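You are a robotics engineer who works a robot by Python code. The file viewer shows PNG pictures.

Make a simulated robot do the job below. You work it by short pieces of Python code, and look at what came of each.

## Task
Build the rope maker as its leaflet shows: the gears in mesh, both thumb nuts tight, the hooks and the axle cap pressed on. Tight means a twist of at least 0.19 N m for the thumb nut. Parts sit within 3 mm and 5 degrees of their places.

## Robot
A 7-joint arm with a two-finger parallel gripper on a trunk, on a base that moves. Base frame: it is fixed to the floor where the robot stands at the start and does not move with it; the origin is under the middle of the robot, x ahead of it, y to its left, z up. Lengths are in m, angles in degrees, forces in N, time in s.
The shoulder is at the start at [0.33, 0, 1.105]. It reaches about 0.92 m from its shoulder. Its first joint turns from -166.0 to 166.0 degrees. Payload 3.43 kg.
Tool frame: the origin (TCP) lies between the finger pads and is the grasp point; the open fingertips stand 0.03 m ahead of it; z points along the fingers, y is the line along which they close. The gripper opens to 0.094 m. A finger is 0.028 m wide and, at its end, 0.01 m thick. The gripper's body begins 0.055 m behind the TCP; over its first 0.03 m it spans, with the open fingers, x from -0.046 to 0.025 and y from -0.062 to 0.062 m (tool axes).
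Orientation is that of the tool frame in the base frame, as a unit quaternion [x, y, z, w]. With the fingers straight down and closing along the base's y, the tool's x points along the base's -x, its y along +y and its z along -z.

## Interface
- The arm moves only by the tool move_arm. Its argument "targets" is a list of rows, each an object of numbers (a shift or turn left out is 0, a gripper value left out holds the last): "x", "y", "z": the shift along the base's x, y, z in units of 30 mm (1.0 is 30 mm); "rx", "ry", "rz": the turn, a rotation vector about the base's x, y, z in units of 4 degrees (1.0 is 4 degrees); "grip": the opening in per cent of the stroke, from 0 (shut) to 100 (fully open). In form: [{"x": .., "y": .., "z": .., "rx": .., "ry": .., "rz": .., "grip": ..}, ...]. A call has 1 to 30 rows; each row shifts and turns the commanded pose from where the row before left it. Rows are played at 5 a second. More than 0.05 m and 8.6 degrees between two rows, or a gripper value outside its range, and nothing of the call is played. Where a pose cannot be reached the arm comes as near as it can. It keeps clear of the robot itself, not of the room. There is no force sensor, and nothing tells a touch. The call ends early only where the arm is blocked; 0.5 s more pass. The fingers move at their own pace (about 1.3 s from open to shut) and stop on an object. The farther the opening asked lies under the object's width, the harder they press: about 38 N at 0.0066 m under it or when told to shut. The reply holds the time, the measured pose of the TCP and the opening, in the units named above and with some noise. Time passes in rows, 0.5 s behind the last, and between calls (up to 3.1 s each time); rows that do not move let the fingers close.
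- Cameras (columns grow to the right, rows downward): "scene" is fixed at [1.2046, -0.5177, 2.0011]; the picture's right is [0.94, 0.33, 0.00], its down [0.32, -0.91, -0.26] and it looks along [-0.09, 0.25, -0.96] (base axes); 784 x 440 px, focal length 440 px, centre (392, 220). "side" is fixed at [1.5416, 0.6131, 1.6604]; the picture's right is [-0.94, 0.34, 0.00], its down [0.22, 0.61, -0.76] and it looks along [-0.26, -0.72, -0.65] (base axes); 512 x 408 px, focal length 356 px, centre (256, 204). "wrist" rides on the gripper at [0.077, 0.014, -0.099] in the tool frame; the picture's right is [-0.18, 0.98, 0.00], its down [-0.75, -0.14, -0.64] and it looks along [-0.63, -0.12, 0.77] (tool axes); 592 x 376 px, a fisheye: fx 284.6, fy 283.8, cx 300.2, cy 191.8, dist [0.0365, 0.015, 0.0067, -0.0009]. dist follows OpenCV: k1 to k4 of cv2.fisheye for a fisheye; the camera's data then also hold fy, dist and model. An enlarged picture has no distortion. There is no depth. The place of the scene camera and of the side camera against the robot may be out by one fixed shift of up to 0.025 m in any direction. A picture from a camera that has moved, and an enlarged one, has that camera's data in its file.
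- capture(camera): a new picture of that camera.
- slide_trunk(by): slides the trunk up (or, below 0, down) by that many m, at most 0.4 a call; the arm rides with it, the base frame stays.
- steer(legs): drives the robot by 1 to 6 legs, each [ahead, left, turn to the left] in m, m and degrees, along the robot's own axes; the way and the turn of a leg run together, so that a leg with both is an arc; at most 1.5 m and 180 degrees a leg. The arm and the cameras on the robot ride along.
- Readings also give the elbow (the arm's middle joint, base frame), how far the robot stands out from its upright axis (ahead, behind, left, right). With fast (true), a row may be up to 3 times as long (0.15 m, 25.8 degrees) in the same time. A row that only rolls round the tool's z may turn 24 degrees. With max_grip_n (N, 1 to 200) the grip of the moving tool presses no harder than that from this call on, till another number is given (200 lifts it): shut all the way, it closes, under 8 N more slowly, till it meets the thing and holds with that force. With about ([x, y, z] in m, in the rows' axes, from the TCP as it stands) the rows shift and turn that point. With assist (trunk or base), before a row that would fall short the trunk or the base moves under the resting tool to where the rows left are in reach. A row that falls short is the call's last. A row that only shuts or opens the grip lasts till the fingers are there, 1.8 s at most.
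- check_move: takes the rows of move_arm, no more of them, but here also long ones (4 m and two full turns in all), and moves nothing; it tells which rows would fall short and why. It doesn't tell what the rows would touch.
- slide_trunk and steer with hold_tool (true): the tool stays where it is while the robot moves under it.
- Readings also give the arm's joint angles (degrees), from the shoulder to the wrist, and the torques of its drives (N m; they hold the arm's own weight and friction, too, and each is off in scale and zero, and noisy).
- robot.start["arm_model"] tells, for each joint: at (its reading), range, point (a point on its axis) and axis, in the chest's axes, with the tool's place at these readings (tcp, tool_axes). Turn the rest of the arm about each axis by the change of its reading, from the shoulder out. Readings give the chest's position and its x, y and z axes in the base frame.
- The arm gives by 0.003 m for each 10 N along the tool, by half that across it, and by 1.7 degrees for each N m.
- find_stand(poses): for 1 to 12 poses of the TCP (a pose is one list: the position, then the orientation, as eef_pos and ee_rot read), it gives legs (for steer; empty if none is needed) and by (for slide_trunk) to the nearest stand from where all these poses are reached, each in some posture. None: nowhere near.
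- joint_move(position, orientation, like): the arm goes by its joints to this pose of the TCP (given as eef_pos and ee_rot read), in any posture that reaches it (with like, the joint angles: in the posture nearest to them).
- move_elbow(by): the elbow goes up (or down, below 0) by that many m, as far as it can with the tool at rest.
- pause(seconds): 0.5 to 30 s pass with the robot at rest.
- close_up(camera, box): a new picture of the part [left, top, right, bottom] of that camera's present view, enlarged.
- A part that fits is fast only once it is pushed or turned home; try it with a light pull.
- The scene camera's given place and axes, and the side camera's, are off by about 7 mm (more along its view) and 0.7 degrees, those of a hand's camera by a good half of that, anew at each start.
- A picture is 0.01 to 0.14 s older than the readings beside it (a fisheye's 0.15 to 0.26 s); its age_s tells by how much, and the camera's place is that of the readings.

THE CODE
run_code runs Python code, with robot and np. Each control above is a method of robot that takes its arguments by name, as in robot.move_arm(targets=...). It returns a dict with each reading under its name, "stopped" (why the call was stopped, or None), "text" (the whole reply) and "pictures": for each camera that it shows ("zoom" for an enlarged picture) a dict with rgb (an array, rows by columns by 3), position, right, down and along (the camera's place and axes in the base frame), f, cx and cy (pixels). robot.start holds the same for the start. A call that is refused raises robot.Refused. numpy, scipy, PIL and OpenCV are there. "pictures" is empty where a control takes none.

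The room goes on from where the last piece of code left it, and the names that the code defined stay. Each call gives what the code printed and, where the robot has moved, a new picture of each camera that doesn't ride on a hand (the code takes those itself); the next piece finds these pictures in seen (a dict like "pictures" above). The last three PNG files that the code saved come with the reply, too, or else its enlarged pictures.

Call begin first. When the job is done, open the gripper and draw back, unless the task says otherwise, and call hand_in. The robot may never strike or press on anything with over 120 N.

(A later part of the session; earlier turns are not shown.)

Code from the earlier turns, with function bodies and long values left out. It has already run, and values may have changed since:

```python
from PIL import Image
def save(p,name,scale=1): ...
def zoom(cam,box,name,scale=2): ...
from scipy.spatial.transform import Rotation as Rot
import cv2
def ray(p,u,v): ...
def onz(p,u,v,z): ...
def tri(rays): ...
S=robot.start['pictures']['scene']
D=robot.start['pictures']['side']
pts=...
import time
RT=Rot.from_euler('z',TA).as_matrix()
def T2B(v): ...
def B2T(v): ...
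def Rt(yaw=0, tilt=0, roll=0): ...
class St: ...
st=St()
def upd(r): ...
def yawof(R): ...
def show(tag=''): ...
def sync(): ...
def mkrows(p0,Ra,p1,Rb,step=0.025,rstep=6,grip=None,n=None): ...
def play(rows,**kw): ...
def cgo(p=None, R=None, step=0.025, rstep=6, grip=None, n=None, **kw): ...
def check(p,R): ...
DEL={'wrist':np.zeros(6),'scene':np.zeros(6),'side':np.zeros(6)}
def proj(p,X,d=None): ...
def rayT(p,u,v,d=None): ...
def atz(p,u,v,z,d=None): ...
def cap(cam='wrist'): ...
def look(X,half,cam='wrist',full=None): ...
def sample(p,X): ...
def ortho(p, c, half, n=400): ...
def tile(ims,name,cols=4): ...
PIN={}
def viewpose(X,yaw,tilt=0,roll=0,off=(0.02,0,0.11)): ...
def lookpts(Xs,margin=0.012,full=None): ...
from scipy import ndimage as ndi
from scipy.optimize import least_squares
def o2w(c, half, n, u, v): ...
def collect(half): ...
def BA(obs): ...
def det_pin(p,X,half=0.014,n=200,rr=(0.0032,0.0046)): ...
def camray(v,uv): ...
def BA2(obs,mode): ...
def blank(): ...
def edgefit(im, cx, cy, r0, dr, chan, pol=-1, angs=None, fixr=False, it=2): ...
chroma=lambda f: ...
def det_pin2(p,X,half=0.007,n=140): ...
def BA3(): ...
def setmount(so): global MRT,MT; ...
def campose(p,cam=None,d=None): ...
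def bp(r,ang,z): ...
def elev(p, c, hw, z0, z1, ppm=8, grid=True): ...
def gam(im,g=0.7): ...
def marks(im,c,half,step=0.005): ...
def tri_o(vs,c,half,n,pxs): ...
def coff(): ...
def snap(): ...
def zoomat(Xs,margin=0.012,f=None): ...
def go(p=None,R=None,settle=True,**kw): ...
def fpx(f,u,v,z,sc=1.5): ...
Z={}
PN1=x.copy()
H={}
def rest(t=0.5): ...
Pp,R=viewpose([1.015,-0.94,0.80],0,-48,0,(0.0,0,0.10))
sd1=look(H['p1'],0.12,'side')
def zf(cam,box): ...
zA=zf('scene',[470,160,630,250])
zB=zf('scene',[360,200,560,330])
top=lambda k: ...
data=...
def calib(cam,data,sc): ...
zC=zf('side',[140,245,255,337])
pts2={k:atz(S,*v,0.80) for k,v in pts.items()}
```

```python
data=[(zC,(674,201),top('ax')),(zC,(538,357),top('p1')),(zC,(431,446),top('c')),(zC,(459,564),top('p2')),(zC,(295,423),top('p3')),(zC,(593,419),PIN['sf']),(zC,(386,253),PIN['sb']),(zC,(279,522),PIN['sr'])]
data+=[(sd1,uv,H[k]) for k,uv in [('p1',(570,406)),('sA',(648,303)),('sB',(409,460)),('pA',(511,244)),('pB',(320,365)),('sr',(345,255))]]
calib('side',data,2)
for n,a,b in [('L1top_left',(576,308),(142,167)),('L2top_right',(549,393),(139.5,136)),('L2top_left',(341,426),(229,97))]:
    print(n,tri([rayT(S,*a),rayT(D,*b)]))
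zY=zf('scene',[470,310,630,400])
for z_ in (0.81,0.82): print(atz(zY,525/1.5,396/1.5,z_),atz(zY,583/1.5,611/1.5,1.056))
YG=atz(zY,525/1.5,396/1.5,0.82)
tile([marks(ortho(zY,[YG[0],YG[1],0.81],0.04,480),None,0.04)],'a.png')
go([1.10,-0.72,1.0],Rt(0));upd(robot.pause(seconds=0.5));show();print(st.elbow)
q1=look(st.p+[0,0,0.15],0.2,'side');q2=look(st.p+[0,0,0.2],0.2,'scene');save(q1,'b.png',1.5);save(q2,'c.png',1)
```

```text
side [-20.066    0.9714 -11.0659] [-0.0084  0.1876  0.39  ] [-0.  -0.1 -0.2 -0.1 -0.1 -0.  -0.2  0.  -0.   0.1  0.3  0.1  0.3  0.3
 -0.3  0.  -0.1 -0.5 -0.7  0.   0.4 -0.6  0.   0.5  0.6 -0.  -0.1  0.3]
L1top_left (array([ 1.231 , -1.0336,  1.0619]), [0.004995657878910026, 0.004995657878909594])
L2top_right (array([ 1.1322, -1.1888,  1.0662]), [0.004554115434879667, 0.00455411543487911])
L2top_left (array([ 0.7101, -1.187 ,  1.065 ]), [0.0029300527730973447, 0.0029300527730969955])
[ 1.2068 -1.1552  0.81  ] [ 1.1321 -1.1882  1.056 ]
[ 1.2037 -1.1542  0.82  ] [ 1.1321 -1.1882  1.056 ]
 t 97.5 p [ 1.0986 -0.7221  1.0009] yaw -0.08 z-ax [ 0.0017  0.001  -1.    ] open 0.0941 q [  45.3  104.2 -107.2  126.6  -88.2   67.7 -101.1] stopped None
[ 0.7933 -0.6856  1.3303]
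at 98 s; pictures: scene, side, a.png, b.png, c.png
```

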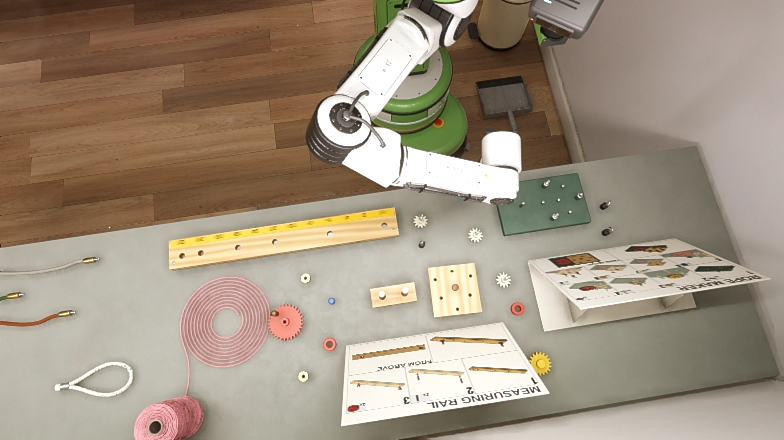

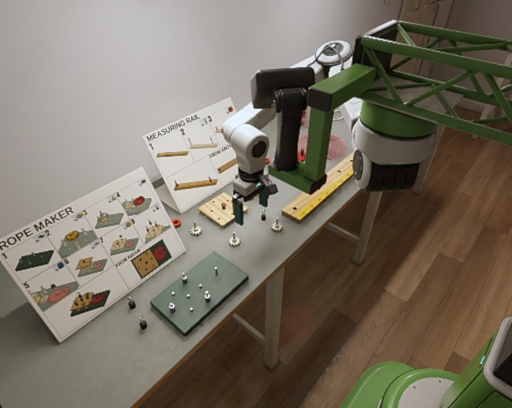

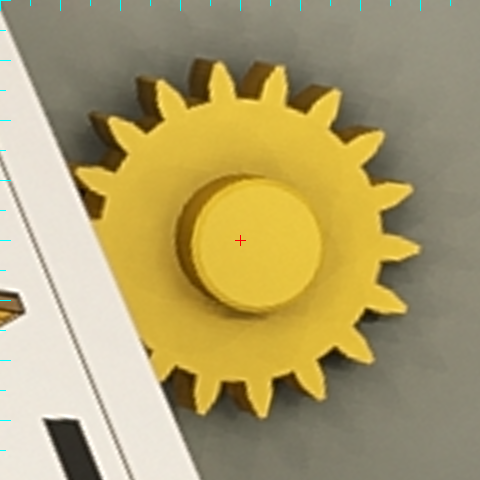

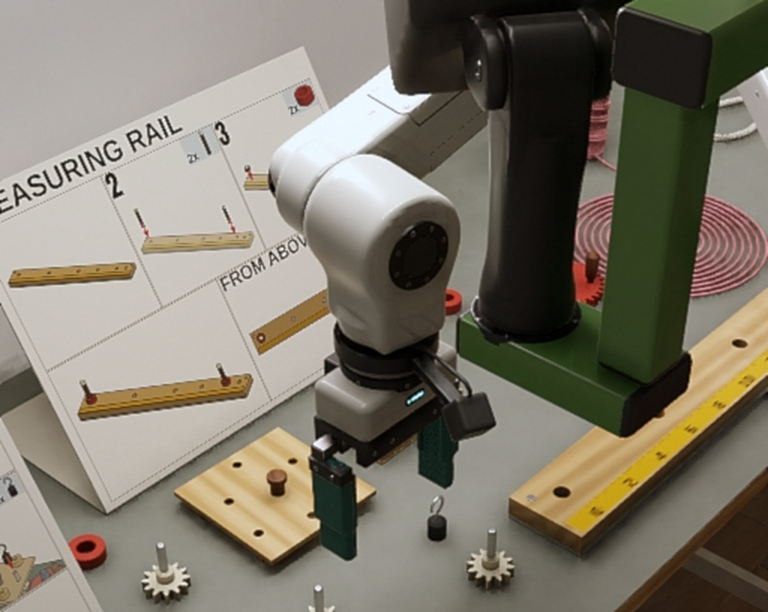

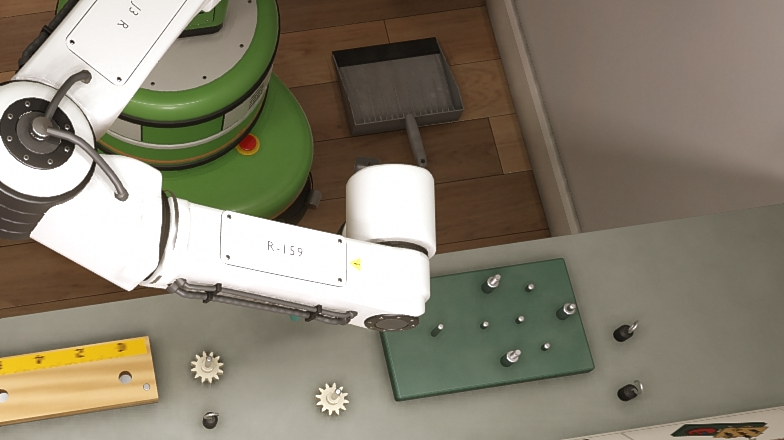

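```python
AM=robot.start['arm_model']
def fk(q,chest=None,cR=None):
    # returns per-link transforms (table frame) relative to the start posture, and the tool pose
    chest=st.chest if chest is None else chest
    cR=RT.T@np.array(st.r['chest axes']).T if cR is None else cR
    T=np.eye(4);T[:3,:3]=cR;T[:3,3]=chest;Ts=[]
    for i in range(7):
        R=Rot.from_rotvec(np.array(AM['axis'][i])/np.linalg.norm(AM['axis'][i])*np.radians(q[i]-AM['at'][i])).as_matrix();pt=np.array(AM['point'][i])
        A=np.eye(4);A[:3,:3]=R;A[:3,3]=pt-R@pt;T=T@A;Ts.append(T)
    return Ts,T[:3,:3]@np.array(AM['tcp'])+T[:3,3],T[:3,:3]@np.array(AM['tool_axes']).T
Ts,tp,tR=fk(st.q);print(tp,st.p,tR-st.R)
ap=lambda T,x:np.array(x)@T[:3,:3].T+T[:3,3]
Wc=ap(Ts[5],AM['point'][5]);a5=Ts[4][:3,:3]@AM['axis'][4];a6=Ts[5][:3,:3]@AM['axis'][5];print(Wc,a5,a6,ap(Ts[3],AM['point'][3]),ap(Ts[4],AM['point'][4]))
tile([marks(ortho(q2,Wc,0.2,600),None,0.2,0.02)],'a.png')
def planeview(p,c,ex_,ey_,half,n=600):
    g=(np.arange(n)+0.5-n/2)*2*half/n
    return sample(p,np.array(c)+g[None,:,None]*np.array(ex_)-g[:,None,None]*np.array(ey_))
o,M=campose(q1);d=Wc-o;d/=np.linalg.norm(d);e1=np.cross(d,[0,0,1.]);e1/=np.linalg.norm(e1);e2=np.cross(e1,d);print(e1,e2)
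tile([marks(planeview(q1,Wc,e1,e2,0.2),None,0.2,0.02)],'b.png')
```

```text
[ 1.0996 -0.7212  1.0012] [ 1.0986 -0.7221  1.0009] [[ 0.001   0.      0.0021]
 [ 0.     -0.001   0.0014]
 [ 0.0014  0.0021  0.    ]]
[ 1.0988 -0.7217  1.2062] [ 0.909  -0.1793 -0.3764] [0.1949 0.9809 0.0031] [ 0.794  -0.6892  1.3289] [ 0.8828 -0.745   1.2901]
[-0.6769  0.7361  0.    ] [-0.3765 -0.3463  0.8593]
at 98 s; pictures: a.png, b.png
```

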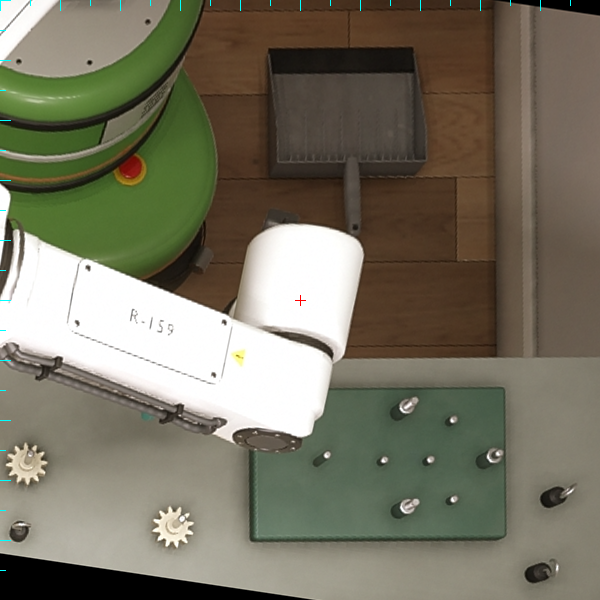

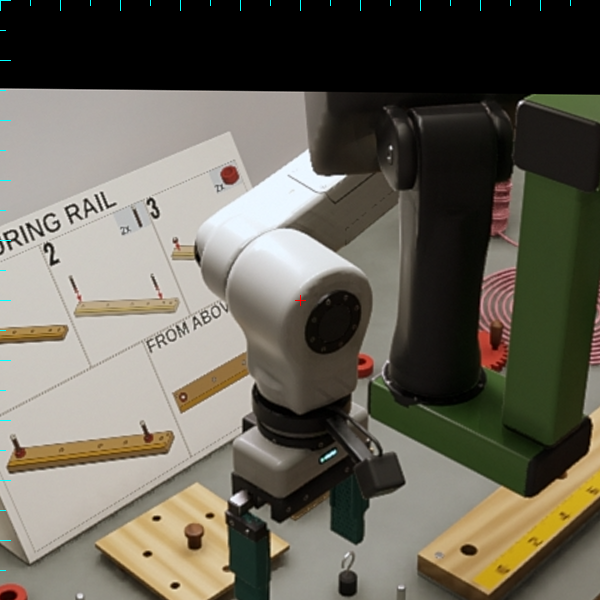

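```python
def boxpts(lo,hi,s=0.012):
    ax=[np.linspace(l,h,max(2,int(np.ceil((h-l)/s))+1)) for l,h in zip(lo,hi)]
    G=np.stack(np.meshgrid(*ax,indexing='ij'),-1);m=np.zeros(G.shape[:3],bool)
    m[0]=m[-1]=True;m[:,0]=m[:,-1]=True;m[:,:,0]=m[:,:,-1]=True;return G[m]
def cylpts(r,z0,z1,s=0.012):
    t=np.arange(0,2*np.pi,s/r);zs=np.linspace(z0,z1,max(2,int((z1-z0)/s)+2))
    P=[np.c_[r*np.cos(t),r*np.sin(t),np.full(len(t),z)] for z in zs]+[np.c_[rr*np.cos(t),rr*np.sin(t),np.full(len(t),z)] for z in (z0,z1) for rr in (r/3,2*r/3)]
    return np.concatenate(P)
FORE=np.concatenate([boxpts([-0.25,-0.04,-0.102],[-0.05,0.04,-0.0],0.015),boxpts([-0.05,-0.039,-0.10],[0,0.039,-0.035]),cylpts(0.04,-0.10,0.04)])
HAND=np.concatenate([boxpts([-0.046,-0.062,-0.085],[0.027,0.062,-0.055]),boxpts([-0.035,-0.052,-0.125],[0.03,0.052,-0.085]),cylpts(0.04,-0.205,-0.125),boxpts([0.068,-0.003,-0.135],[0.112,0.042,-0.085]),boxpts([0.03,0,-0.145],[0.085,0.03,-0.115])])
def fingers(op): return np.concatenate([boxpts([-0.015,op/2,-0.055],[0.015,op/2+0.016,0.03],0.008),boxpts([-0.015,-op/2-0.016,-0.055],[0.015,-op/2,0.03],0.008)])
def prismdist(X,a0,a1,poly):
    Q=X[:,1:];poly=np.array(poly);dmin=np.full(len(X),9.);sg=[]
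    for i in range(len(poly)):
        A=poly[i];B=poly[(i+1)%len(poly)];e=B-A;t=np.clip((Q-A)@e/(e@e),0,1);dmin=np.minimum(dmin,np.linalg.norm(Q-A-t[:,None]*e,axis=1));sg.append(e[0]*(Q-A)[:,1]-e[1]*(Q-A)[:,0])
    sg=np.array(sg);ins=(sg>0).all(0)|(sg<0).all(0);d2=np.where(ins,-dmin,dmin);da=np.maximum(a0-X[:,0],X[:,0]-a1)
    return np.where((d2<0)&(da<0),np.maximum(d2,da),np.hypot(np.maximum(d2,0),np.maximum(da,0)))
def envdist(X):
    return {'L1':prismdist(X,1.231,1.67,[(-0.882,0.8),(-1.033,1.064),(-1.04,1.06),(-1.04,0.806),(-1.077,0.805),(-1.077,0.8)][:3]+[(-1.077,0.8)]).min(),
            'L2':prismdist(X,0.708,1.134,[(-1.035,0.8),(-1.186,1.064),(-1.192,1.06),(-1.23,0.8)]).min(),'wall':(X[:,1]+1.30).min()}
def clear(q,chest=None,cR=None,op=0.05,detail=False):
    Ts,tp,tR=fk(q,chest,cR);Wc=ap(Ts[5],AM['point'][5]);a5=Ts[4][:3,:3]@AM['axis'][4];a6=Ts[5][:3,:3]@AM['axis'][5]
    F=Wc+FORE@np.array([a5,np.cross(a6,a5),a6]);Hh=tp+np.concatenate([HAND,fingers(op)])@tR.T
    E=np.array([ap(Ts[3],AM['point'][3]),ap(Ts[4],AM['point'][4])])
    d={'fore':envdist(F),'hand':envdist(Hh),'elb':{k:v-0.085 for k,v in envdist(E).items()}}
    flat={a+'-'+b:round(float(v),3) for a in d for b,v in d[a].items()}
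    if detail: return dict(sorted(flat.items(),key=lambda t:t[1])[:4])
    return min(flat.values())
QR=np.array(AM['range'])
def ik(p,R,q0,chest=None,cR=None,q3=None):
    def res(q):
        _,tp,tR=fk(q,chest,cR)
        return np.r_[(tp-p)*1000,np.degrees(Rot.from_matrix(tR@R.T).as_rotvec())*3,(q-q0)*0.003,[] if q3 is None else [(q[2]-q3)*0.3]]
    s=least_squares(res,np.clip(q0,QR[:,0]+0.1,QR[:,1]-0.1),bounds=(QR[:,0],QR[:,1]),max_nfev=60)
    return s.x,np.linalg.norm(s.fun[:6])
YG=np.array([1.2037,-1.1542,0.81])
cRn=RT.T@np.array(st.r['chest axes']).T
out=[];t0=time.time()
for ch in [(1.03,-0.62,1.40),(0.9,-0.64,1.36)]:
  for yaw,tilt in [(0,0),(0,-15),(0,-25),(-90,0),(-90,-12),(-90,-20),(-45,-15),(-20,-20),(20,-20)]:
    for q3 in (-140,-110):
        R=Rt(yaw,tilt);p=YG+[0,0,0.002]-R[:,2]*0.03+[0,0,0.014*abs(np.sin(np.radians(tilt)))]
        q,e=ik(p,R,np.array([20,80,q3,60,-90,60,-90-yaw]),np.array(ch),cRn,q3)
        if e<1: print(ch,yaw,tilt,np.round(q),clear(q,np.array(ch),cRn,detail=True))
print(time.time()-t0)
blank()
```

```text
(1.03, -0.62, 1.4) 0 0 [   3.   73. -140.   41.  -60.   45. -146.] {'fore-L2': -0.016, 'hand-L1': -0.015, 'hand-L2': 0.008, 'fore-wall': 0.057}
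(1.03, -0.62, 1.4) 0 0 [   9.   64. -110.   40.  -93.   58. -143.] {'hand-L1': -0.015, 'fore-L2': -0.014, 'hand-L2': 0.008, 'fore-wall': 0.054}
(1.03, -0.62, 1.4) 0 -15 [   5.   78. -140.   58.  -92.   34. -113.] {'hand-L1': -0.015, 'fore-L2': 0.001, 'hand-L2': 0.008, 'fore-L1': 0.015}
(1.03, -0.62, 1.4) 0 -15 [  16.   64. -110.   60. -120.   52. -120.] {'hand-L1': -0.015, 'fore-L2': -0.001, 'hand-L2': 0.008, 'fore-L1': 0.015}
(1.03, -0.62, 1.4) 0 -25 [   3.   79. -140.   67. -119.   35.  -85.] {'hand-L1': -0.015, 'fore-L1': -0.01, 'hand-L2': 0.008, 'fore-L2': 0.048}
(1.03, -0.62, 1.4) 0 -25 [  20.   62. -110.   69. -138.   53. -106.] {'fore-L1': -0.015, 'hand-L1': -0.015, 'hand-L2': 0.008, 'fore-L2': 0.028}
(1.03, -0.62, 1.4) -90 0 [   3.   73. -140.   41.  -60.   45.  -56.] {'fore-L2': -0.016, 'hand-L2': 0.024, 'hand-L1': 0.029, 'fore-wall': 0.057}
(1.03, -0.62, 1.4) -90 0 [   9.   64. -110.   40.  -93.   58.  -53.] {'fore-L2': -0.014, 'hand-L2': 0.024, 'hand-L1': 0.029, 'fore-wall': 0.054}
(1.03, -0.62, 1.4) -90 -12 [  -6.   71. -140.   32.  -66.   56.  -50.] {'fore-L2': 0.009, 'hand-L1': 0.028, 'hand-L2': 0.042, 'fore-wall': 0.051}
(1.03, -0.62, 1.4) -90 -12 [  -1.   64. -110.   31.  -98.   65.  -49.] {'fore-L2': 0.005, 'hand-L1': 0.028, 'hand-L2': 0.042, 'fore-wall': 0.05}
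(1.03, -0.62, 1.4) -90 -20 [ -13.   68. -140.   20.  -68.   64.  -51.] {'hand-L1': 0.027, 'fore-L1': 0.031, 'fore-L2': 0.037, 'fore-wall': 0.052}
(1.03, -0.62, 1.4) -90 -20 [ -10.   63. -110.   20.  -99.   70.  -50.] {'hand-L1': 0.027, 'fore-L1': 0.029, 'fore-L2': 0.034, 'fore-wall': 0.051}
(1.03, -0.62, 1.4) -45 -15 [  -2.   76. -140.   48.  -84.   46.  -75.] {'hand-L1': -0.011, 'hand-L2': 0.01, 'fore-L1': 0.014, 'fore-L2': 0.025}
(1.03, -0.62, 1.4) -45 -15 [   7.   65. -110.   49. -115.   61.  -77.] {'hand-L1': -0.011, 'hand-L2': 0.01, 'fore-L1': 0.013, 'fore-L2': 0.019}
(1.03, -0.62, 1.4) -20 -20 [   0.   78. -140.   58. -101.   41.  -82.] {'hand-L1': -0.045, 'fore-L1': -0.008, 'hand-L2': 0.007, 'fore-L2': 0.039}
(1.03, -0.62, 1.4) -20 -20 [  13.   64. -110.   61. -128.   58.  -92.] {'hand-L1': -0.045, 'fore-L1': -0.008, 'hand-L2': 0.007, 'fore-L2': 0.029}
(1.03, -0.62, 1.4) 20 -20 [   8.   79. -140.   63. -101.   26. -125.] {'hand-L2': -0.011, 'fore-L2': -0.005, 'hand-L1': 0.008, 'fore-L1': 0.009}
(1.03, -0.62, 1.4) 20 -20 [  22.   63. -110.   65. -124.   46. -139.] {'hand-L2': -0.011, 'fore-L2': -0.006, 'hand-L1': 0.008, 'fore-L1': 0.016}
(0.9, -0.64, 1.36) 0 0 [ -12.   76. -140.   36.  -54.   50. -138.] {'hand-L1': -0.015, 'fore-L2': -0.012, 'hand-L2': 0.008, 'fore-wall': 0.049}
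(0.9, -0.64, 1.36) 0 0 [  -8.   68. -110.   34.  -87.   60. -135.] {'hand-L1': -0.015, 'fore-L2': -0.012, 'hand-L2': 0.008, 'fore-wall': 0.047}
(0.9, -0.64, 1.36) 0 -15 [ -11.   81. -140.   53.  -83.   39. -108.] {'hand-L1': -0.015, 'fore-L2': 0.004, 'hand-L2': 0.008, 'fore-L1': 0.014}
(0.9, -0.64, 1.36) 0 -15 [  -2.   69. -110.   54. -113.   56. -110.] {'hand-L1': -0.015, 'fore-L2': -0.001, 'hand-L2': 0.008, 'fore-L1': 0.014}
(0.9, -0.64, 1.36) 0 -25 [ -13.   83. -140.   61. -105.   40.  -84.] {'hand-L1': -0.015, 'fore-L1': -0.01, 'hand-L2': 0.008, 'fore-L2': 0.047}
(0.9, -0.64, 1.36) 0 -25 [  -0.   69. -110.   63. -130.   58.  -96.] {'fore-L1': -0.015, 'hand-L1': -0.015, 'hand-L2': 0.008, 'fore-L2': 0.032}
(0.9, -0.64, 1.36) -90 0 [ -12.   76. -140.   36.  -54.   50.  -48.] {'fore-L2': -0.012, 'hand-L2': 0.024, 'hand-L1': 0.029, 'fore-wall': 0.049}
(0.9, -0.64, 1.36) -90 0 [  -8.   68. -110.   34.  -87.   60.  -45.] {'fore-L2': -0.012, 'hand-L2': 0.024, 'hand-L1': 0.029, 'fore-wall': 0.047}
(0.9, -0.64, 1.36) -90 -12 [ -23.   70. -140.   16.  -56.   66.  -50.] {'fore-L2': 0.006, 'hand-L1': 0.028, 'hand-L2': 0.042, 'fore-wall': 0.051}
(0.9, -0.64, 1.36) -90 -12 [ -22.   66. -110.   14.  -87.   70.  -49.] {'fore-L2': 0.003, 'hand-L1': 0.028, 'hand-L2': 0.042, 'fore-wall': 0.05}
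(0.9, -0.64, 1.36) -45 -15 [ -18.   78. -140.   39.  -74.   53.  -73.] {'hand-L1': -0.011, 'hand-L2': 0.01, 'fore-L1': 0.014, 'fore-L2': 0.022}
(0.9, -0.64, 1.36) -45 -15 [ -12.   69. -110.   39. -105.   65.  -73.] {'hand-L1': -0.011, 'hand-L2': 0.01, 'fore-L1': 0.014, 'fore-L2': 0.014}
(0.9, -0.64, 1.36) -20 -20 [ -16.   81. -140.   51.  -89.   46.  -81.] {'hand-L1': -0.045, 'fore-L1': -0.007, 'hand-L2': 0.007, 'fore-L2': 0.037}
(0.9, -0.64, 1.36) -20 -20 [  -6.   69. -110.   52. -118.   62.  -85.] {'hand-L1': -0.045, 'fore-L1': -0.008, 'hand-L2': 0.007, 'fore-L2': 0.026}
(0.9, -0.64, 1.36) 20 -20 [  -8.   83. -140.   61.  -94.   31. -117.] {'hand-L2': -0.011, 'fore-L2': -0.002, 'hand-L1': 0.008, 'fore-L1': 0.01}
(0.9, -0.64, 1.36) 20 -20 [   4.   68. -110.   62. -120.   50. -125.] {'hand-L2': -0.011, 'fore-L2': -0.006, 'hand-L1': 0.008, 'fore-L1': 0.009}
4.072426795959473
at 98 s; pictures: z.png
```

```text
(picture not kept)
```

```python
for ch in [(1.03,-0.62,1.40),(1.05,-0.68,1.41)]:
  for yaw,tilt in [(-90,0),(-100,0),(-90,-16),(-100,-16),(-100,-20),(90,0)]:
    for q0 in ([5,73,-140,45,120,-45,120],[5,73,-140,45,-60,45,-56],[-50,73,140,45,60,45,-56],[-50,73,140,45,-120,-45,100]):
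        R=Rt(yaw,tilt);p=YG+[0,0,0.002]-R[:,2]*0.03+[0,0,0.014*abs(np.sin(np.radians(tilt)))]
        q,e=ik(p,R,np.array(q0,float),np.array(ch),cRn,q0[2])
        if e<1 and clear(q,np.array(ch),cRn)>0.015: print(ch,yaw,tilt,np.round(q),clear(q,np.array(ch),cRn,detail=True))
blank()
```

```text
(1.03, -0.62, 1.4) -90 0 [ -39.   73.  140.   41. -120.  -45.   92.] {'hand-L2': 0.024, 'fore-L1': 0.029, 'hand-L1': 0.029, 'fore-L2': 0.03}
(1.03, -0.62, 1.4) -90 -16 [  -9.   70. -140.   27.  -67.   60.  -50.] {'fore-L2': 0.022, 'hand-L1': 0.028, 'fore-L1': 0.044, 'hand-L2': 0.049}
(1.03, -0.62, 1.4) -90 -16 [-36.  77. 140.  51.  42.  43. -84.] {'fore-L2': 0.028, 'hand-L1': 0.028, 'fore-L1': 0.033, 'hand-L2': 0.049}
(1.03, -0.62, 1.4) -100 -16 [ -11.   68. -140.   20.  -62.   63.  -46.] {'fore-L2': 0.018, 'hand-L1': 0.033, 'hand-L2': 0.038, 'fore-L1': 0.042}
(1.03, -0.62, 1.4) -100 -16 [-33.  75. 140.  45.  40.  48. -72.] {'fore-L2': 0.026, 'hand-L1': 0.033, 'fore-L1': 0.038, 'hand-L2': 0.038}
(1.03, -0.62, 1.4) -100 -20 [ -18.   61. -140.    3.  -59.   71.  -52.] {'fore-L1': 0.016, 'hand-L1': 0.032, 'fore-L2': 0.035, 'elb-L1': 0.042}
(1.03, -0.62, 1.4) -100 -20 [-31.  72. 140.  34.  31.  55. -63.] {'fore-L1': 0.032, 'hand-L1': 0.033, 'fore-L2': 0.041, 'hand-L2': 0.045}
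(1.05, -0.68, 1.41) -90 0 [ -46.   78.  140.   84.  102.   40. -139.] {'fore-L2': 0.023, 'hand-L2': 0.024, 'fore-L1': 0.026, 'hand-L1': 0.029}
(1.05, -0.68, 1.41) -90 0 [ -45.   76.  140.   59. -106.  -40.   77.] {'fore-L2': 0.022, 'hand-L2': 0.024, 'hand-L1': 0.029, 'fore-L1': 0.042}
(1.05, -0.68, 1.41) -90 -16 [  -1.   75. -140.   51.  -80.   55.  -33.] {'hand-L1': 0.028, 'fore-L2': 0.029, 'fore-wall': 0.04, 'hand-L2': 0.049}
(1.05, -0.68, 1.41) -90 -16 [ -46.   79.  140.   76.   64.   33. -104.] {'hand-L1': 0.028, 'fore-L2': 0.03, 'fore-L1': 0.042, 'hand-L2': 0.049}
(1.05, -0.68, 1.41) -100 -16 [  -2.   74. -140.   48.  -75.   57.  -27.] {'fore-L2': 0.024, 'fore-wall': 0.031, 'hand-L1': 0.033, 'hand-L2': 0.038}
(1.05, -0.68, 1.41) -100 -16 [-44.  79. 140.  72.  60.  36. -90.] {'fore-L2': 0.026, 'hand-L1': 0.033, 'hand-L2': 0.038, 'fore-L1': 0.052}
(1.05, -0.68, 1.41) -100 -20 [  -5.   73. -140.   43.  -75.   61.  -28.] {'fore-wall': 0.028, 'fore-L2': 0.033, 'hand-L1': 0.033, 'hand-L2': 0.045}
(1.05, -0.68, 1.41) -100 -20 [-43.  78. 140.  67.  48.  39. -80.] {'hand-L1': 0.033, 'fore-L2': 0.041, 'hand-L2': 0.045, 'fore-L1': 0.05}
at 98 s; pictures: z.png
```

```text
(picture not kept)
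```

```python
def rebase(r):
    upd(r);upd(robot.pause(seconds=0.5));sync();st.offs=[];st.lastkey=None;snap();show();print('chest',st.chest,'elbow',st.elbow,st.r['trunk travel left (down, up)'],st.r['robot x, y, heading'])
robot.slide_trunk(by=0.145)
rebase(robot.steer(legs=[[0.24,0.0,0]]))
def pathclear(p,R,op=0.06):
    n=int(max(2,np.linalg.norm(p-st.p)/0.025,np.degrees(Rot.from_matrix(R@st.R.T).magnitude())/10));q=st.q.copy();rv=Rot.from_matrix(R@st.R.T).as_rotvec();best=(9,None);emax=0
    for t in np.linspace(0,1,n+1)[1:]:
        q,e=ik(st.p+(p-st.p)*t,Rot.from_rotvec(rv*t).as_matrix()@st.R,q);d=clear(q,op=op,detail=True);m=min(d.values());emax=max(emax,e)
        if m<best[0]: best=(m,d)
    return best,q,emax
def sgo(p,R=None,minc=0.02,op=None,**kw):
    p=np.array(p,float);R=st.cR if R is None else R
    (m,d),q,e=pathclear(p,R,st.open if op is None else op)
    if m<minc or e>2: raise RuntimeError(f'clearance {d} q {q} e {e}')
    c=check(p-coff(),R)
    if 'every row' not in c: raise RuntimeError(c)
    return go(p,R,**kw)
RY=Rt(-90,-18)
sgo([1.204,-1.10,1.14],RY,grip=55);show();print(st.elbow,st.chest)
r=upd(robot.move_elbow(by=0.1));show();print(st.elbow,st.chest,r['text'][:200])
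```

```text
t 102.9 p [ 1.0986 -0.9604  1.145 ] yaw -0.08 z-ax [ 0.0017  0.001  -1.    ] open 0.0941 q [  45.5  104.4 -106.9  126.7  -88.    67.8 -101.1] stopped None
chest [ 1.0261 -0.6471  1.3901] elbow [ 0.7943 -0.9259  1.4687] [-0.586, 0.024] [1.0576, 0.204, -61.8]
 t 106.5 p [ 1.2051 -1.0995  1.1407] yaw -90.09 z-ax [-0.31   -0.0012 -0.9507] open 0.0518 q [  13.2  103.2 -114.3   86.9  -81.1   83.9  -20.5] stopped None
[ 0.9738 -1.0097  1.4626] [ 1.0259 -0.6469  1.3901]
 t 107.8 p [ 1.2048 -1.0996  1.1411] yaw -89.98 z-ax [-0.3058 -0.0006 -0.9521] open 0.0518 q [   2.   119.1 -140.8   88.6  -58.9   63.7  -27.8] stopped None
[ 1.0364 -0.9883  1.5454] [ 1.0263 -0.6467  1.39  ] time: 107.8
eef_pos: [1.5816, -0.3989, 1.1411]
ee_rot: [0.958, 0.241, -0.15, 0.038]
opening: 0.0518
joint angles: [2.0, 119.1, -140.8, 88.6, -58.9, 63.7, -27.8]
joint torques: [-0.78, 20.43, 6.5, -3.3
at 108 s; pictures: scene, side
```

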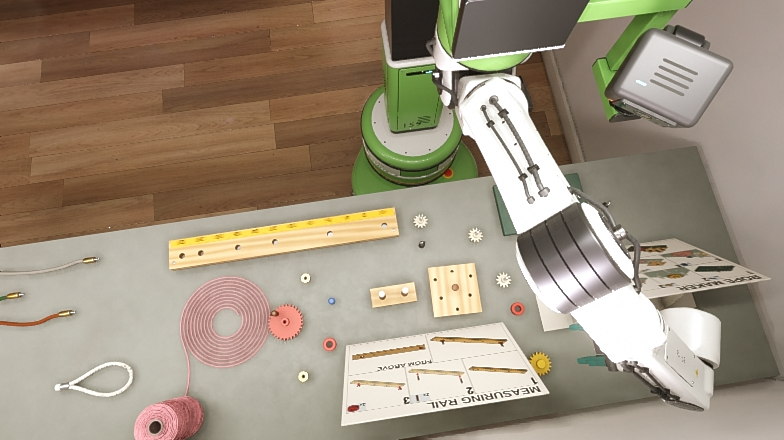

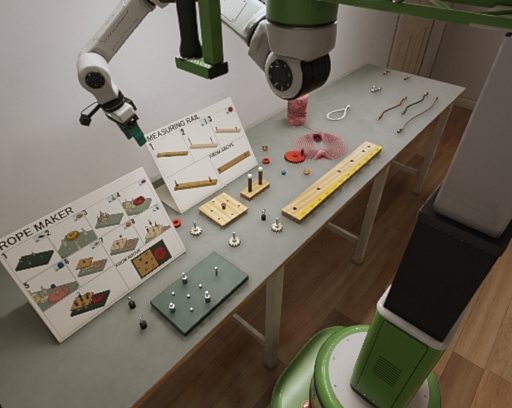

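```python
sgo([1.213,-1.155,1.12]);f=rest();show()
def overlay(p,segs,name,sc=1.5):
    im=cv2.resize(p['rgb'],None,fx=sc,fy=sc,interpolation=cv2.INTER_CUBIC).copy()
    for a,b in segs:
        X=np.linspace(a,b,30);o,M=campose(p);ok=((X-o)@M)[:,2]>0.01;uv=proj(p,X)*sc
        for u,k in zip(uv,ok):
            if k and abs(u).max()<5000: cv2.circle(im,(int(u[0]),int(u[1])),1,(255,0,255),-1)
    Image.fromarray(im).save(name)
segs=[([1.231,-0.882,0.8],[1.231,-1.035,1.062]),([1.231,-1.035,1.062],[1.67,-1.035,1.062]),([1.231,-0.882,0.8],[1.231,-1.077,0.8]),([1.134,-1.035,0.8],[1.134,-1.188,1.062]),([1.134,-1.188,1.062],[0.71,-1.188,1.062]),([1.134,-1.035,0.8],[1.134,-1.23,0.8]),([0.7,-1.278,0.8],[1.6,-1.278,0.8])]
overlay(f,segs,'a.png')
```

```text
t 109.4 p [ 1.215  -1.1548  1.1189] yaw -89.98 z-ax [-0.3058 -0.0006 -0.9521] open 0.0518 q [   3.2  108.7 -133.4   73.8  -66.1   72.2  -32.6] stopped None
at 109 s; pictures: scene, side, a.png
```

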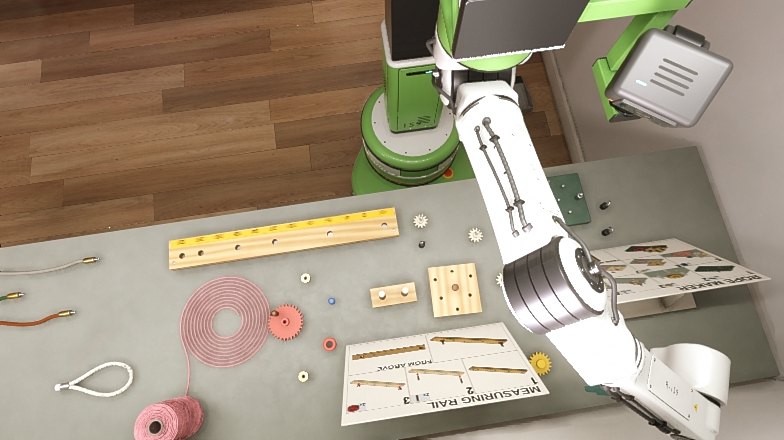

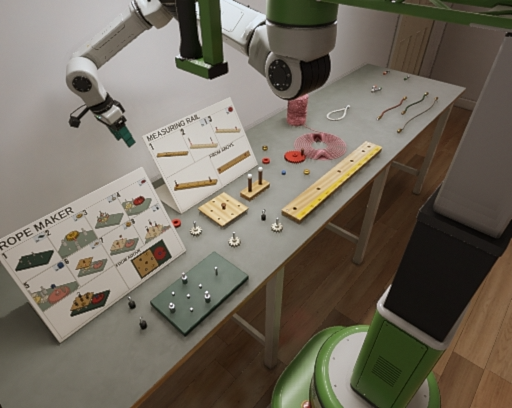

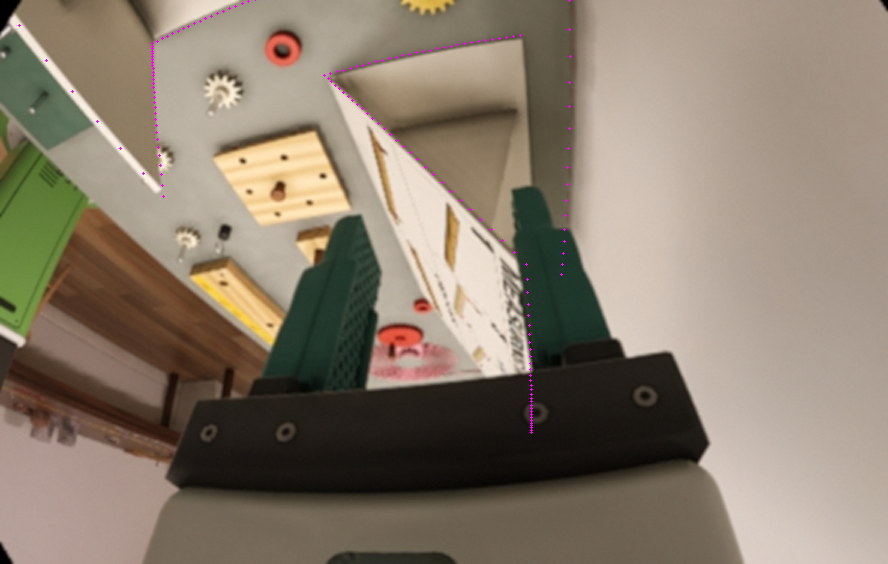

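```python
zw=zf('scene',[600,360,784,440]);save(zw,'c.png',0.8)
for z_ in (1.04,0.97,0.91):
    sgo([1.215,-1.154,z_]);show();print(clear(st.q,op=st.open,detail=True))
f=rest();Z['y1']=zoomat(YG,0.04)
tile([marks(ortho(Z['y1'],YG,0.036,504),None,0.036),elev(Z['y1'],YG,0.036,0.775,0.847,7)],'a.png')
overlay(f,segs,'b.png',1.2)
```

```text
t 110.7 p [ 1.2157 -1.1529  1.0418] yaw -90.08 z-ax [-0.3081 -0.0017 -0.9513] open 0.0518 q [   4.6   96.1 -126.6   68.9  -78.9   74.3  -29.5] stopped None
{'fore-wall': 0.042, 'hand-L1': 0.056, 'hand-L2': 0.057, 'hand-wall': 0.086}
 t 111.7 p [ 1.2149 -1.154   0.9709] yaw -90.08 z-ax [-0.3081 -0.0017 -0.9513] open 0.0518 q [   2.8   86.7 -126.4   61.2  -84.6   71.9  -30.5] stopped None
{'fore-wall': 0.041, 'hand-L1': 0.044, 'hand-L2': 0.055, 'hand-wall': 0.085}
 t 112.7 p [ 1.2144 -1.1544  0.9124] yaw -90.08 z-ax [-0.3081 -0.0017 -0.9513] open 0.0518 q [   0.    79.7 -127.8   52.7  -86.1   68.5  -33.1] stopped None
{'hand-L1': 0.035, 'fore-wall': 0.043, 'hand-L2': 0.055, 'fore-L1': 0.066}
at 113 s; pictures: scene, side, c.png, a.png, b.png
```

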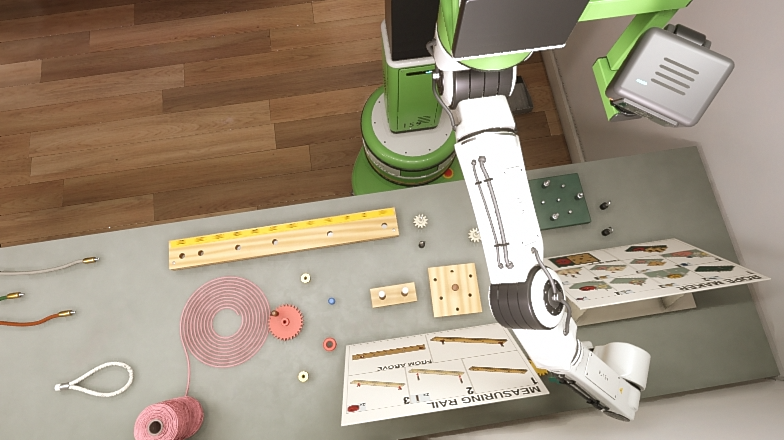

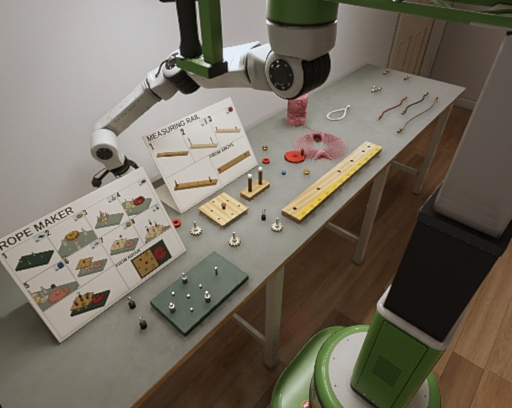

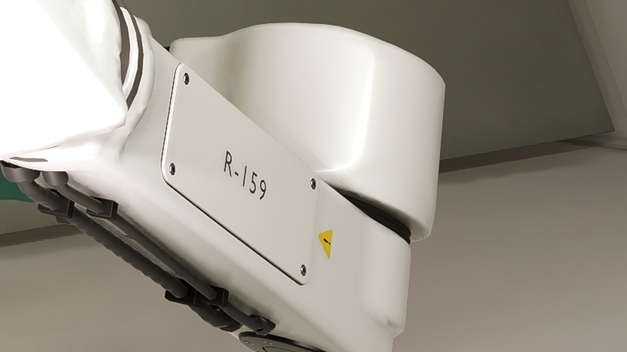

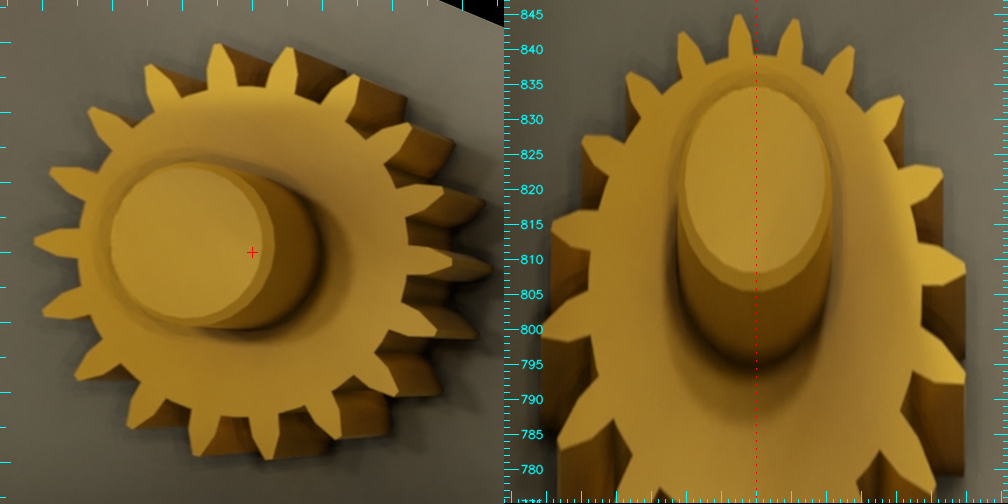

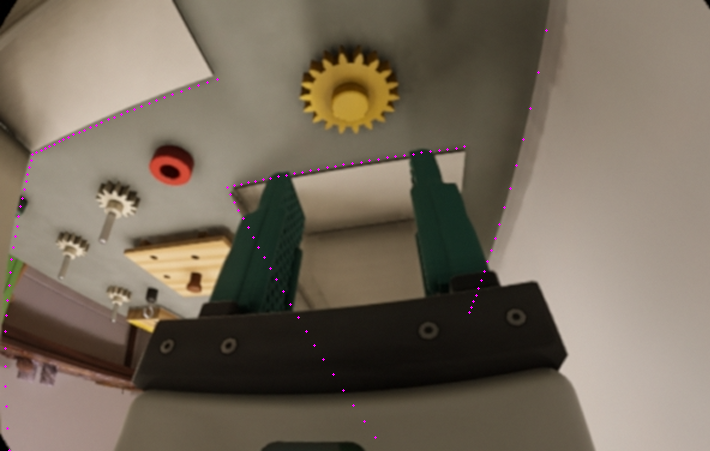

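```python
from scipy.optimize import minimize
def outline(N):
    rp=1.5*N;rf=rp-3.75;ra=rp+2.6
    half=[(np.sqrt(rf**2-1.9**2),1.9),(rp-1.0,2.0),(ra,0.55)]
    P=[];Nn=[]
    def seg(a,b,k):
        a=np.array(a);b=np.array(b);e=(b-a)/np.linalg.norm(b-a)
        for t in (np.arange(k)+0.5)/k: P.append(a+(b-a)*t);Nn.append([e[1],-e[0]])
    lo=[(x,-y) for x,y in half]
    seg(lo[0],lo[1],3);seg(lo[1],lo[2],4);seg(lo[2],half[2],1);seg(half[2],half[1],4);seg(half[1],half[0],3)
    a0=1.9/rf;a1=2*np.pi/N-a0
    for t in (np.arange(4)+0.5)/4: a=a0+(a1-a0)*t;P.append([rf*np.cos(a),rf*np.sin(a)]);Nn.append([np.cos(a),np.sin(a)])
    P=np.array(P);Nn=np.array(Nn);Ps=[];Ns=[]
    for i in range(N):
        a=2*np.pi*i/N;R=np.array([[np.cos(a),-np.sin(a)],[np.sin(a),np.cos(a)]]);Ps.append(P@R.T);Ns.append(Nn@R.T)
    return np.concatenate(Ps)/1000,np.concatenate(Ns)
def rot2(a): a=np.radians(a);return np.array([[np.cos(a),-np.sin(a)],[np.sin(a),np.cos(a)]])
def fitgear(p,c,N,search=0.003,ph0=None,chan=None,ppm=8,draw=True,fixs=False):
    half=(1.5*N+7)/1000+search;n=int(2*half*1000*ppm);im=ortho(p,c,half,n);s_=2*half/n
    g=np.log(im.astype(np.float32)[...,0]+12) if chan is None else chan(im.astype(np.float32))
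    Pp,Nn=outline(N)
    def score(x,G,d):
        R=rot2(x[2]);Q=(Pp*(1 if fixs else 1+x[3]/100))@R.T+x[:2]/1000;Nr=Nn@R.T;v=[]
        for sg in (-1,1):
            X=Q+sg*d*Nr;v.append(ndi.map_coordinates(G,[n/2-0.5-X[:,1]/s_,X[:,0]/s_+n/2-0.5],order=1,mode='nearest'))
        return -np.tanh((v[0]-v[1])/0.25).mean()
    G1=cv2.GaussianBlur(g,(0,0),0.45*ppm);G2=cv2.GaussianBlur(g,(0,0),0.12*ppm)
    sr=np.arange(-search*1000,search*1000+0.01,0.8);phs=np.arange(0,360/N,40/N) if ph0 is None else ph0+np.arange(-2,3)*40/N
    c0=sorted([(score(np.array([a,b,ph,0]),G1,0.0006),a,b,ph) for a in sr for b in sr for ph in phs])[:3];best=None
    for _,a,b,ph in c0:
        x=np.array([a,b,ph,0.])
        for G,d,sz in ((G1,0.0006,0.5),(G2,0.00022,0.2)):
            r=minimize(score,x,args=(G,d),method='Nelder-Mead',options=dict(initial_simplex=np.vstack([x,x+np.diag([sz,sz,sz*3,sz*2])]),xatol=0.005,fatol=1e-5));x=r.x
        if best is None or r.fun<best.fun: best=r
    x=best.x;sc=1 if fixs else 1+x[3]/100;C=np.array([c[0]+x[0]/1000,c[1]+x[1]/1000,c[2]]);o=campose(p)[0]
    im=im.copy()
    for q in (Pp*sc)@rot2(x[2]).T+x[:2]/1000: cv2.circle(im,(int(round((q[0]/s_+n/2-0.5)*16)),int(round((n/2-0.5-q[1]/s_)*16))),12,(0,0,255),-1,cv2.LINE_AA,4)
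    return dict(c=C,ph=x[2]%(360/N),sc=sc,c3=o+(C-o)/sc,score=-best.fun,im=im,o=o)
def pg(g): print('c',g['c'],'ph %.1f sc %.4f score %.2f'%(g['ph'],g['sc'],g['score']),'c3',g['c3'])
g1=fitgear(Z['y1'],YG,18);pg(g1)
g2=fitgear(zY,YG,18);pg(g2)
g3=fitgear(Z['pn1a'],[PN1[0],PN1[1],0.81],12);pg(g3)
g4=fitgear(Z['pn1b'],[PN1[0],PN1[1],0.81],12);pg(g4)
tile([g1['im'],g4['im']],'a.png')
```

```text
c [ 1.2024 -1.1542  0.81  ] ph 17.1 sc 1.0147 score 0.96 c3 [ 1.2042 -1.1544  0.8125]
c [ 1.2038 -1.1542  0.81  ] ph 17.1 sc 1.0143 score 0.76 c3 [ 1.1986 -1.1525  0.8269]
c [ 0.9579 -0.73    0.81  ] ph 3.3 sc 1.0042 score 0.87 c3 [ 0.9582 -0.7299  0.8109]
c [ 0.9581 -0.73    0.81  ] ph 3.3 sc 1.0081 score 0.83 c3 [ 0.9591 -0.7305  0.8118]
at 113 s; pictures: a.png
```

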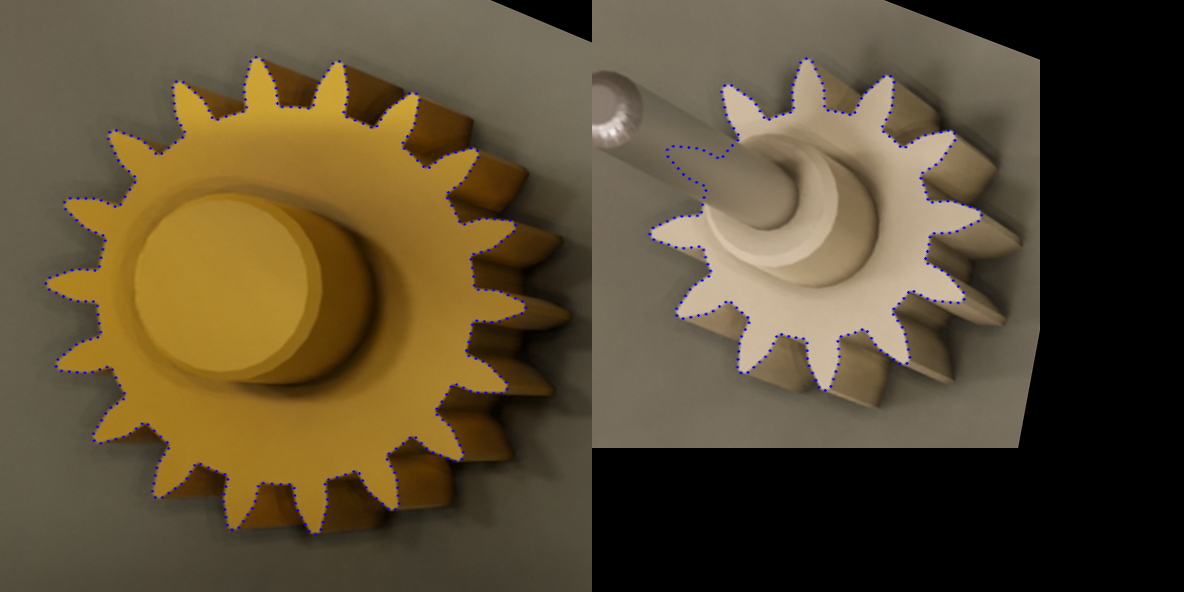

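```python
YG=np.array([1.203,-1.1542,0.811])
G=np.array([YG[0],YG[1],0.8155])-RY@np.array([0.006,0,0.03])
sgo(G+[0,0,0.02],grip=45,minc=0.015);f=rest();show();print(clear(st.q,op=st.open,detail=True))
q=zoomat(YG,0.04);g=fitgear(q,YG,18,ph0=17);pg(g)
sgo(G,step=0.008,minc=0.015);f=rest();show();print(clear(st.q,op=st.open,detail=True),st.tp,G)
q=zoomat(YG+[0,0,0.005],0.04);g=fitgear(q,YG,18,ph0=17);pg(g);save(q,'a.png',1.3)
```

```text
t 114.6 p [ 1.206  -1.1549  0.8674] yaw -90.12 z-ax [-0.3072  0.0021 -0.9516] open 0.0426 q [  -1.3   72.9 -126.1   44.2  -89.1   66.5  -36.9] stopped None
{'fore-L2': 0.029, 'hand-L1': 0.031, 'fore-wall': 0.042, 'hand-L2': 0.045}
c [ 1.2036 -1.1538  0.811 ] ph 17.3 sc 1.0042 score 0.89 c3 [ 1.204  -1.1539  0.8115]
 t 116.2 p [ 1.2083 -1.1534  0.8457] yaw -89.97 z-ax [-0.3081 -0.002  -0.9514] open 0.0426 q [  -3.    70.  -125.9   39.2  -88.9   65.3  -39. ] stopped None
{'fore-L2': 0.016, 'hand-L1': 0.027, 'fore-wall': 0.044, 'hand-L2': 0.045} [ 1.2069 -1.1538  0.8456] [ 1.2066 -1.1542  0.8459]
c [ 1.2029 -1.1537  0.811 ] ph 17.1 sc 1.0071 score 0.55 c3 [ 1.2037 -1.1539  0.8117]
at 116 s; pictures: scene, side, a.png
```

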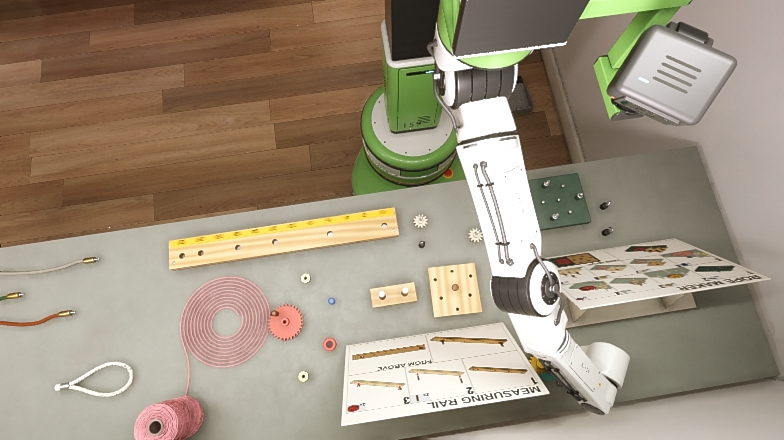

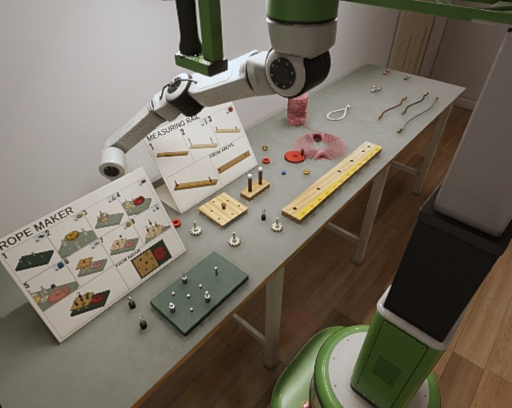

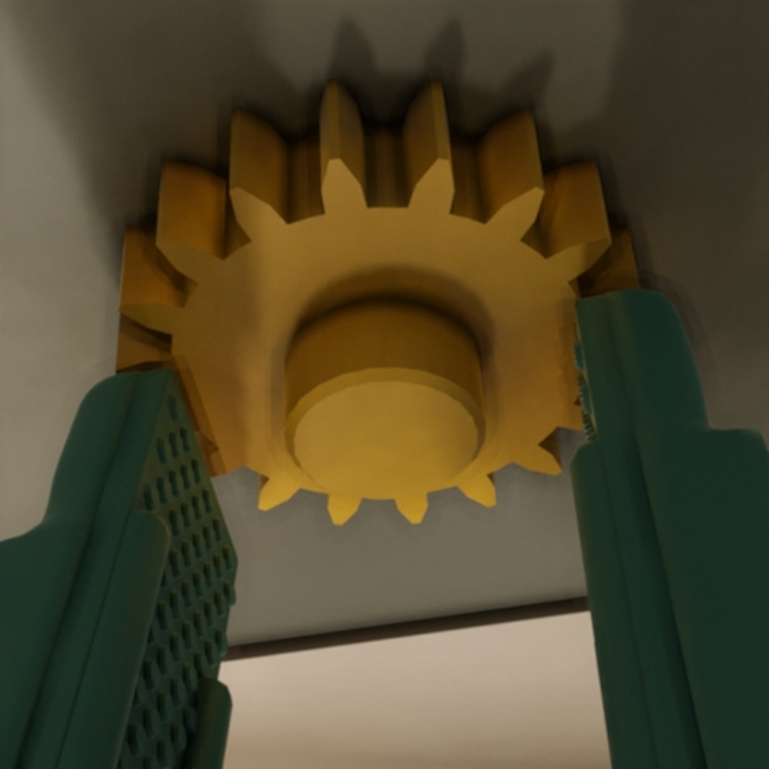

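```python
def grip(g,force=None,wait=0):
    kw={} if force is None else dict(max_grip_n=force)
    r=play([dict(grip=float(g))]+[dict()]*wait,**kw);return r
def totool(f,X): return f['tR'].T@(np.array(X)-f['tp'])
grip(0,25,2);f=rest();show()
q=zoomat(YG+[0,0,0.005],0.04);g=fitgear(q,YG,18,ph0=17);pg(g);held=totool(f,g['c']);print(held)
sgo(G+[0.002,0,0.03],step=0.008,minc=0.012);f=rest();show()
X=f['tp']+f['tR']@held;q=zoomat(X+[0,0,0.005],0.04);g=fitgear(q,X,18,ph0=17);pg(g);print(totool(f,g['c']));save(q,'a.png',1.0)
```

```text
t 118.4 p [ 1.2086 -1.1537  0.8455] yaw -89.99 z-ax [-0.3076 -0.0001 -0.9515] open 0.0207 q [  -3.2   69.9 -125.8   38.9  -88.8   65.4  -39.2] stopped None
c [ 1.2029 -1.1538  0.811 ] ph 17.2 sc 1.0122 score 0.47 c3 [ 1.2042 -1.154   0.8123]
[ 0.0066 -0.0001  0.034 ]
 t 120.2 p [ 1.2099 -1.1543  0.8768] yaw -89.99 z-ax [-0.3076 -0.0001 -0.9515] open 0.0207 q [  -0.8   74.1 -126.    46.3  -89.1   67.3  -35.8] stopped None
c [ 1.2046 -1.1536  0.8415] ph 17.1 sc 1.0135 score 0.35 c3 [ 1.2061 -1.1539  0.8429]
[ 0.0066 -0.0001  0.034 ]
at 120 s; pictures: scene, side, a.png
```

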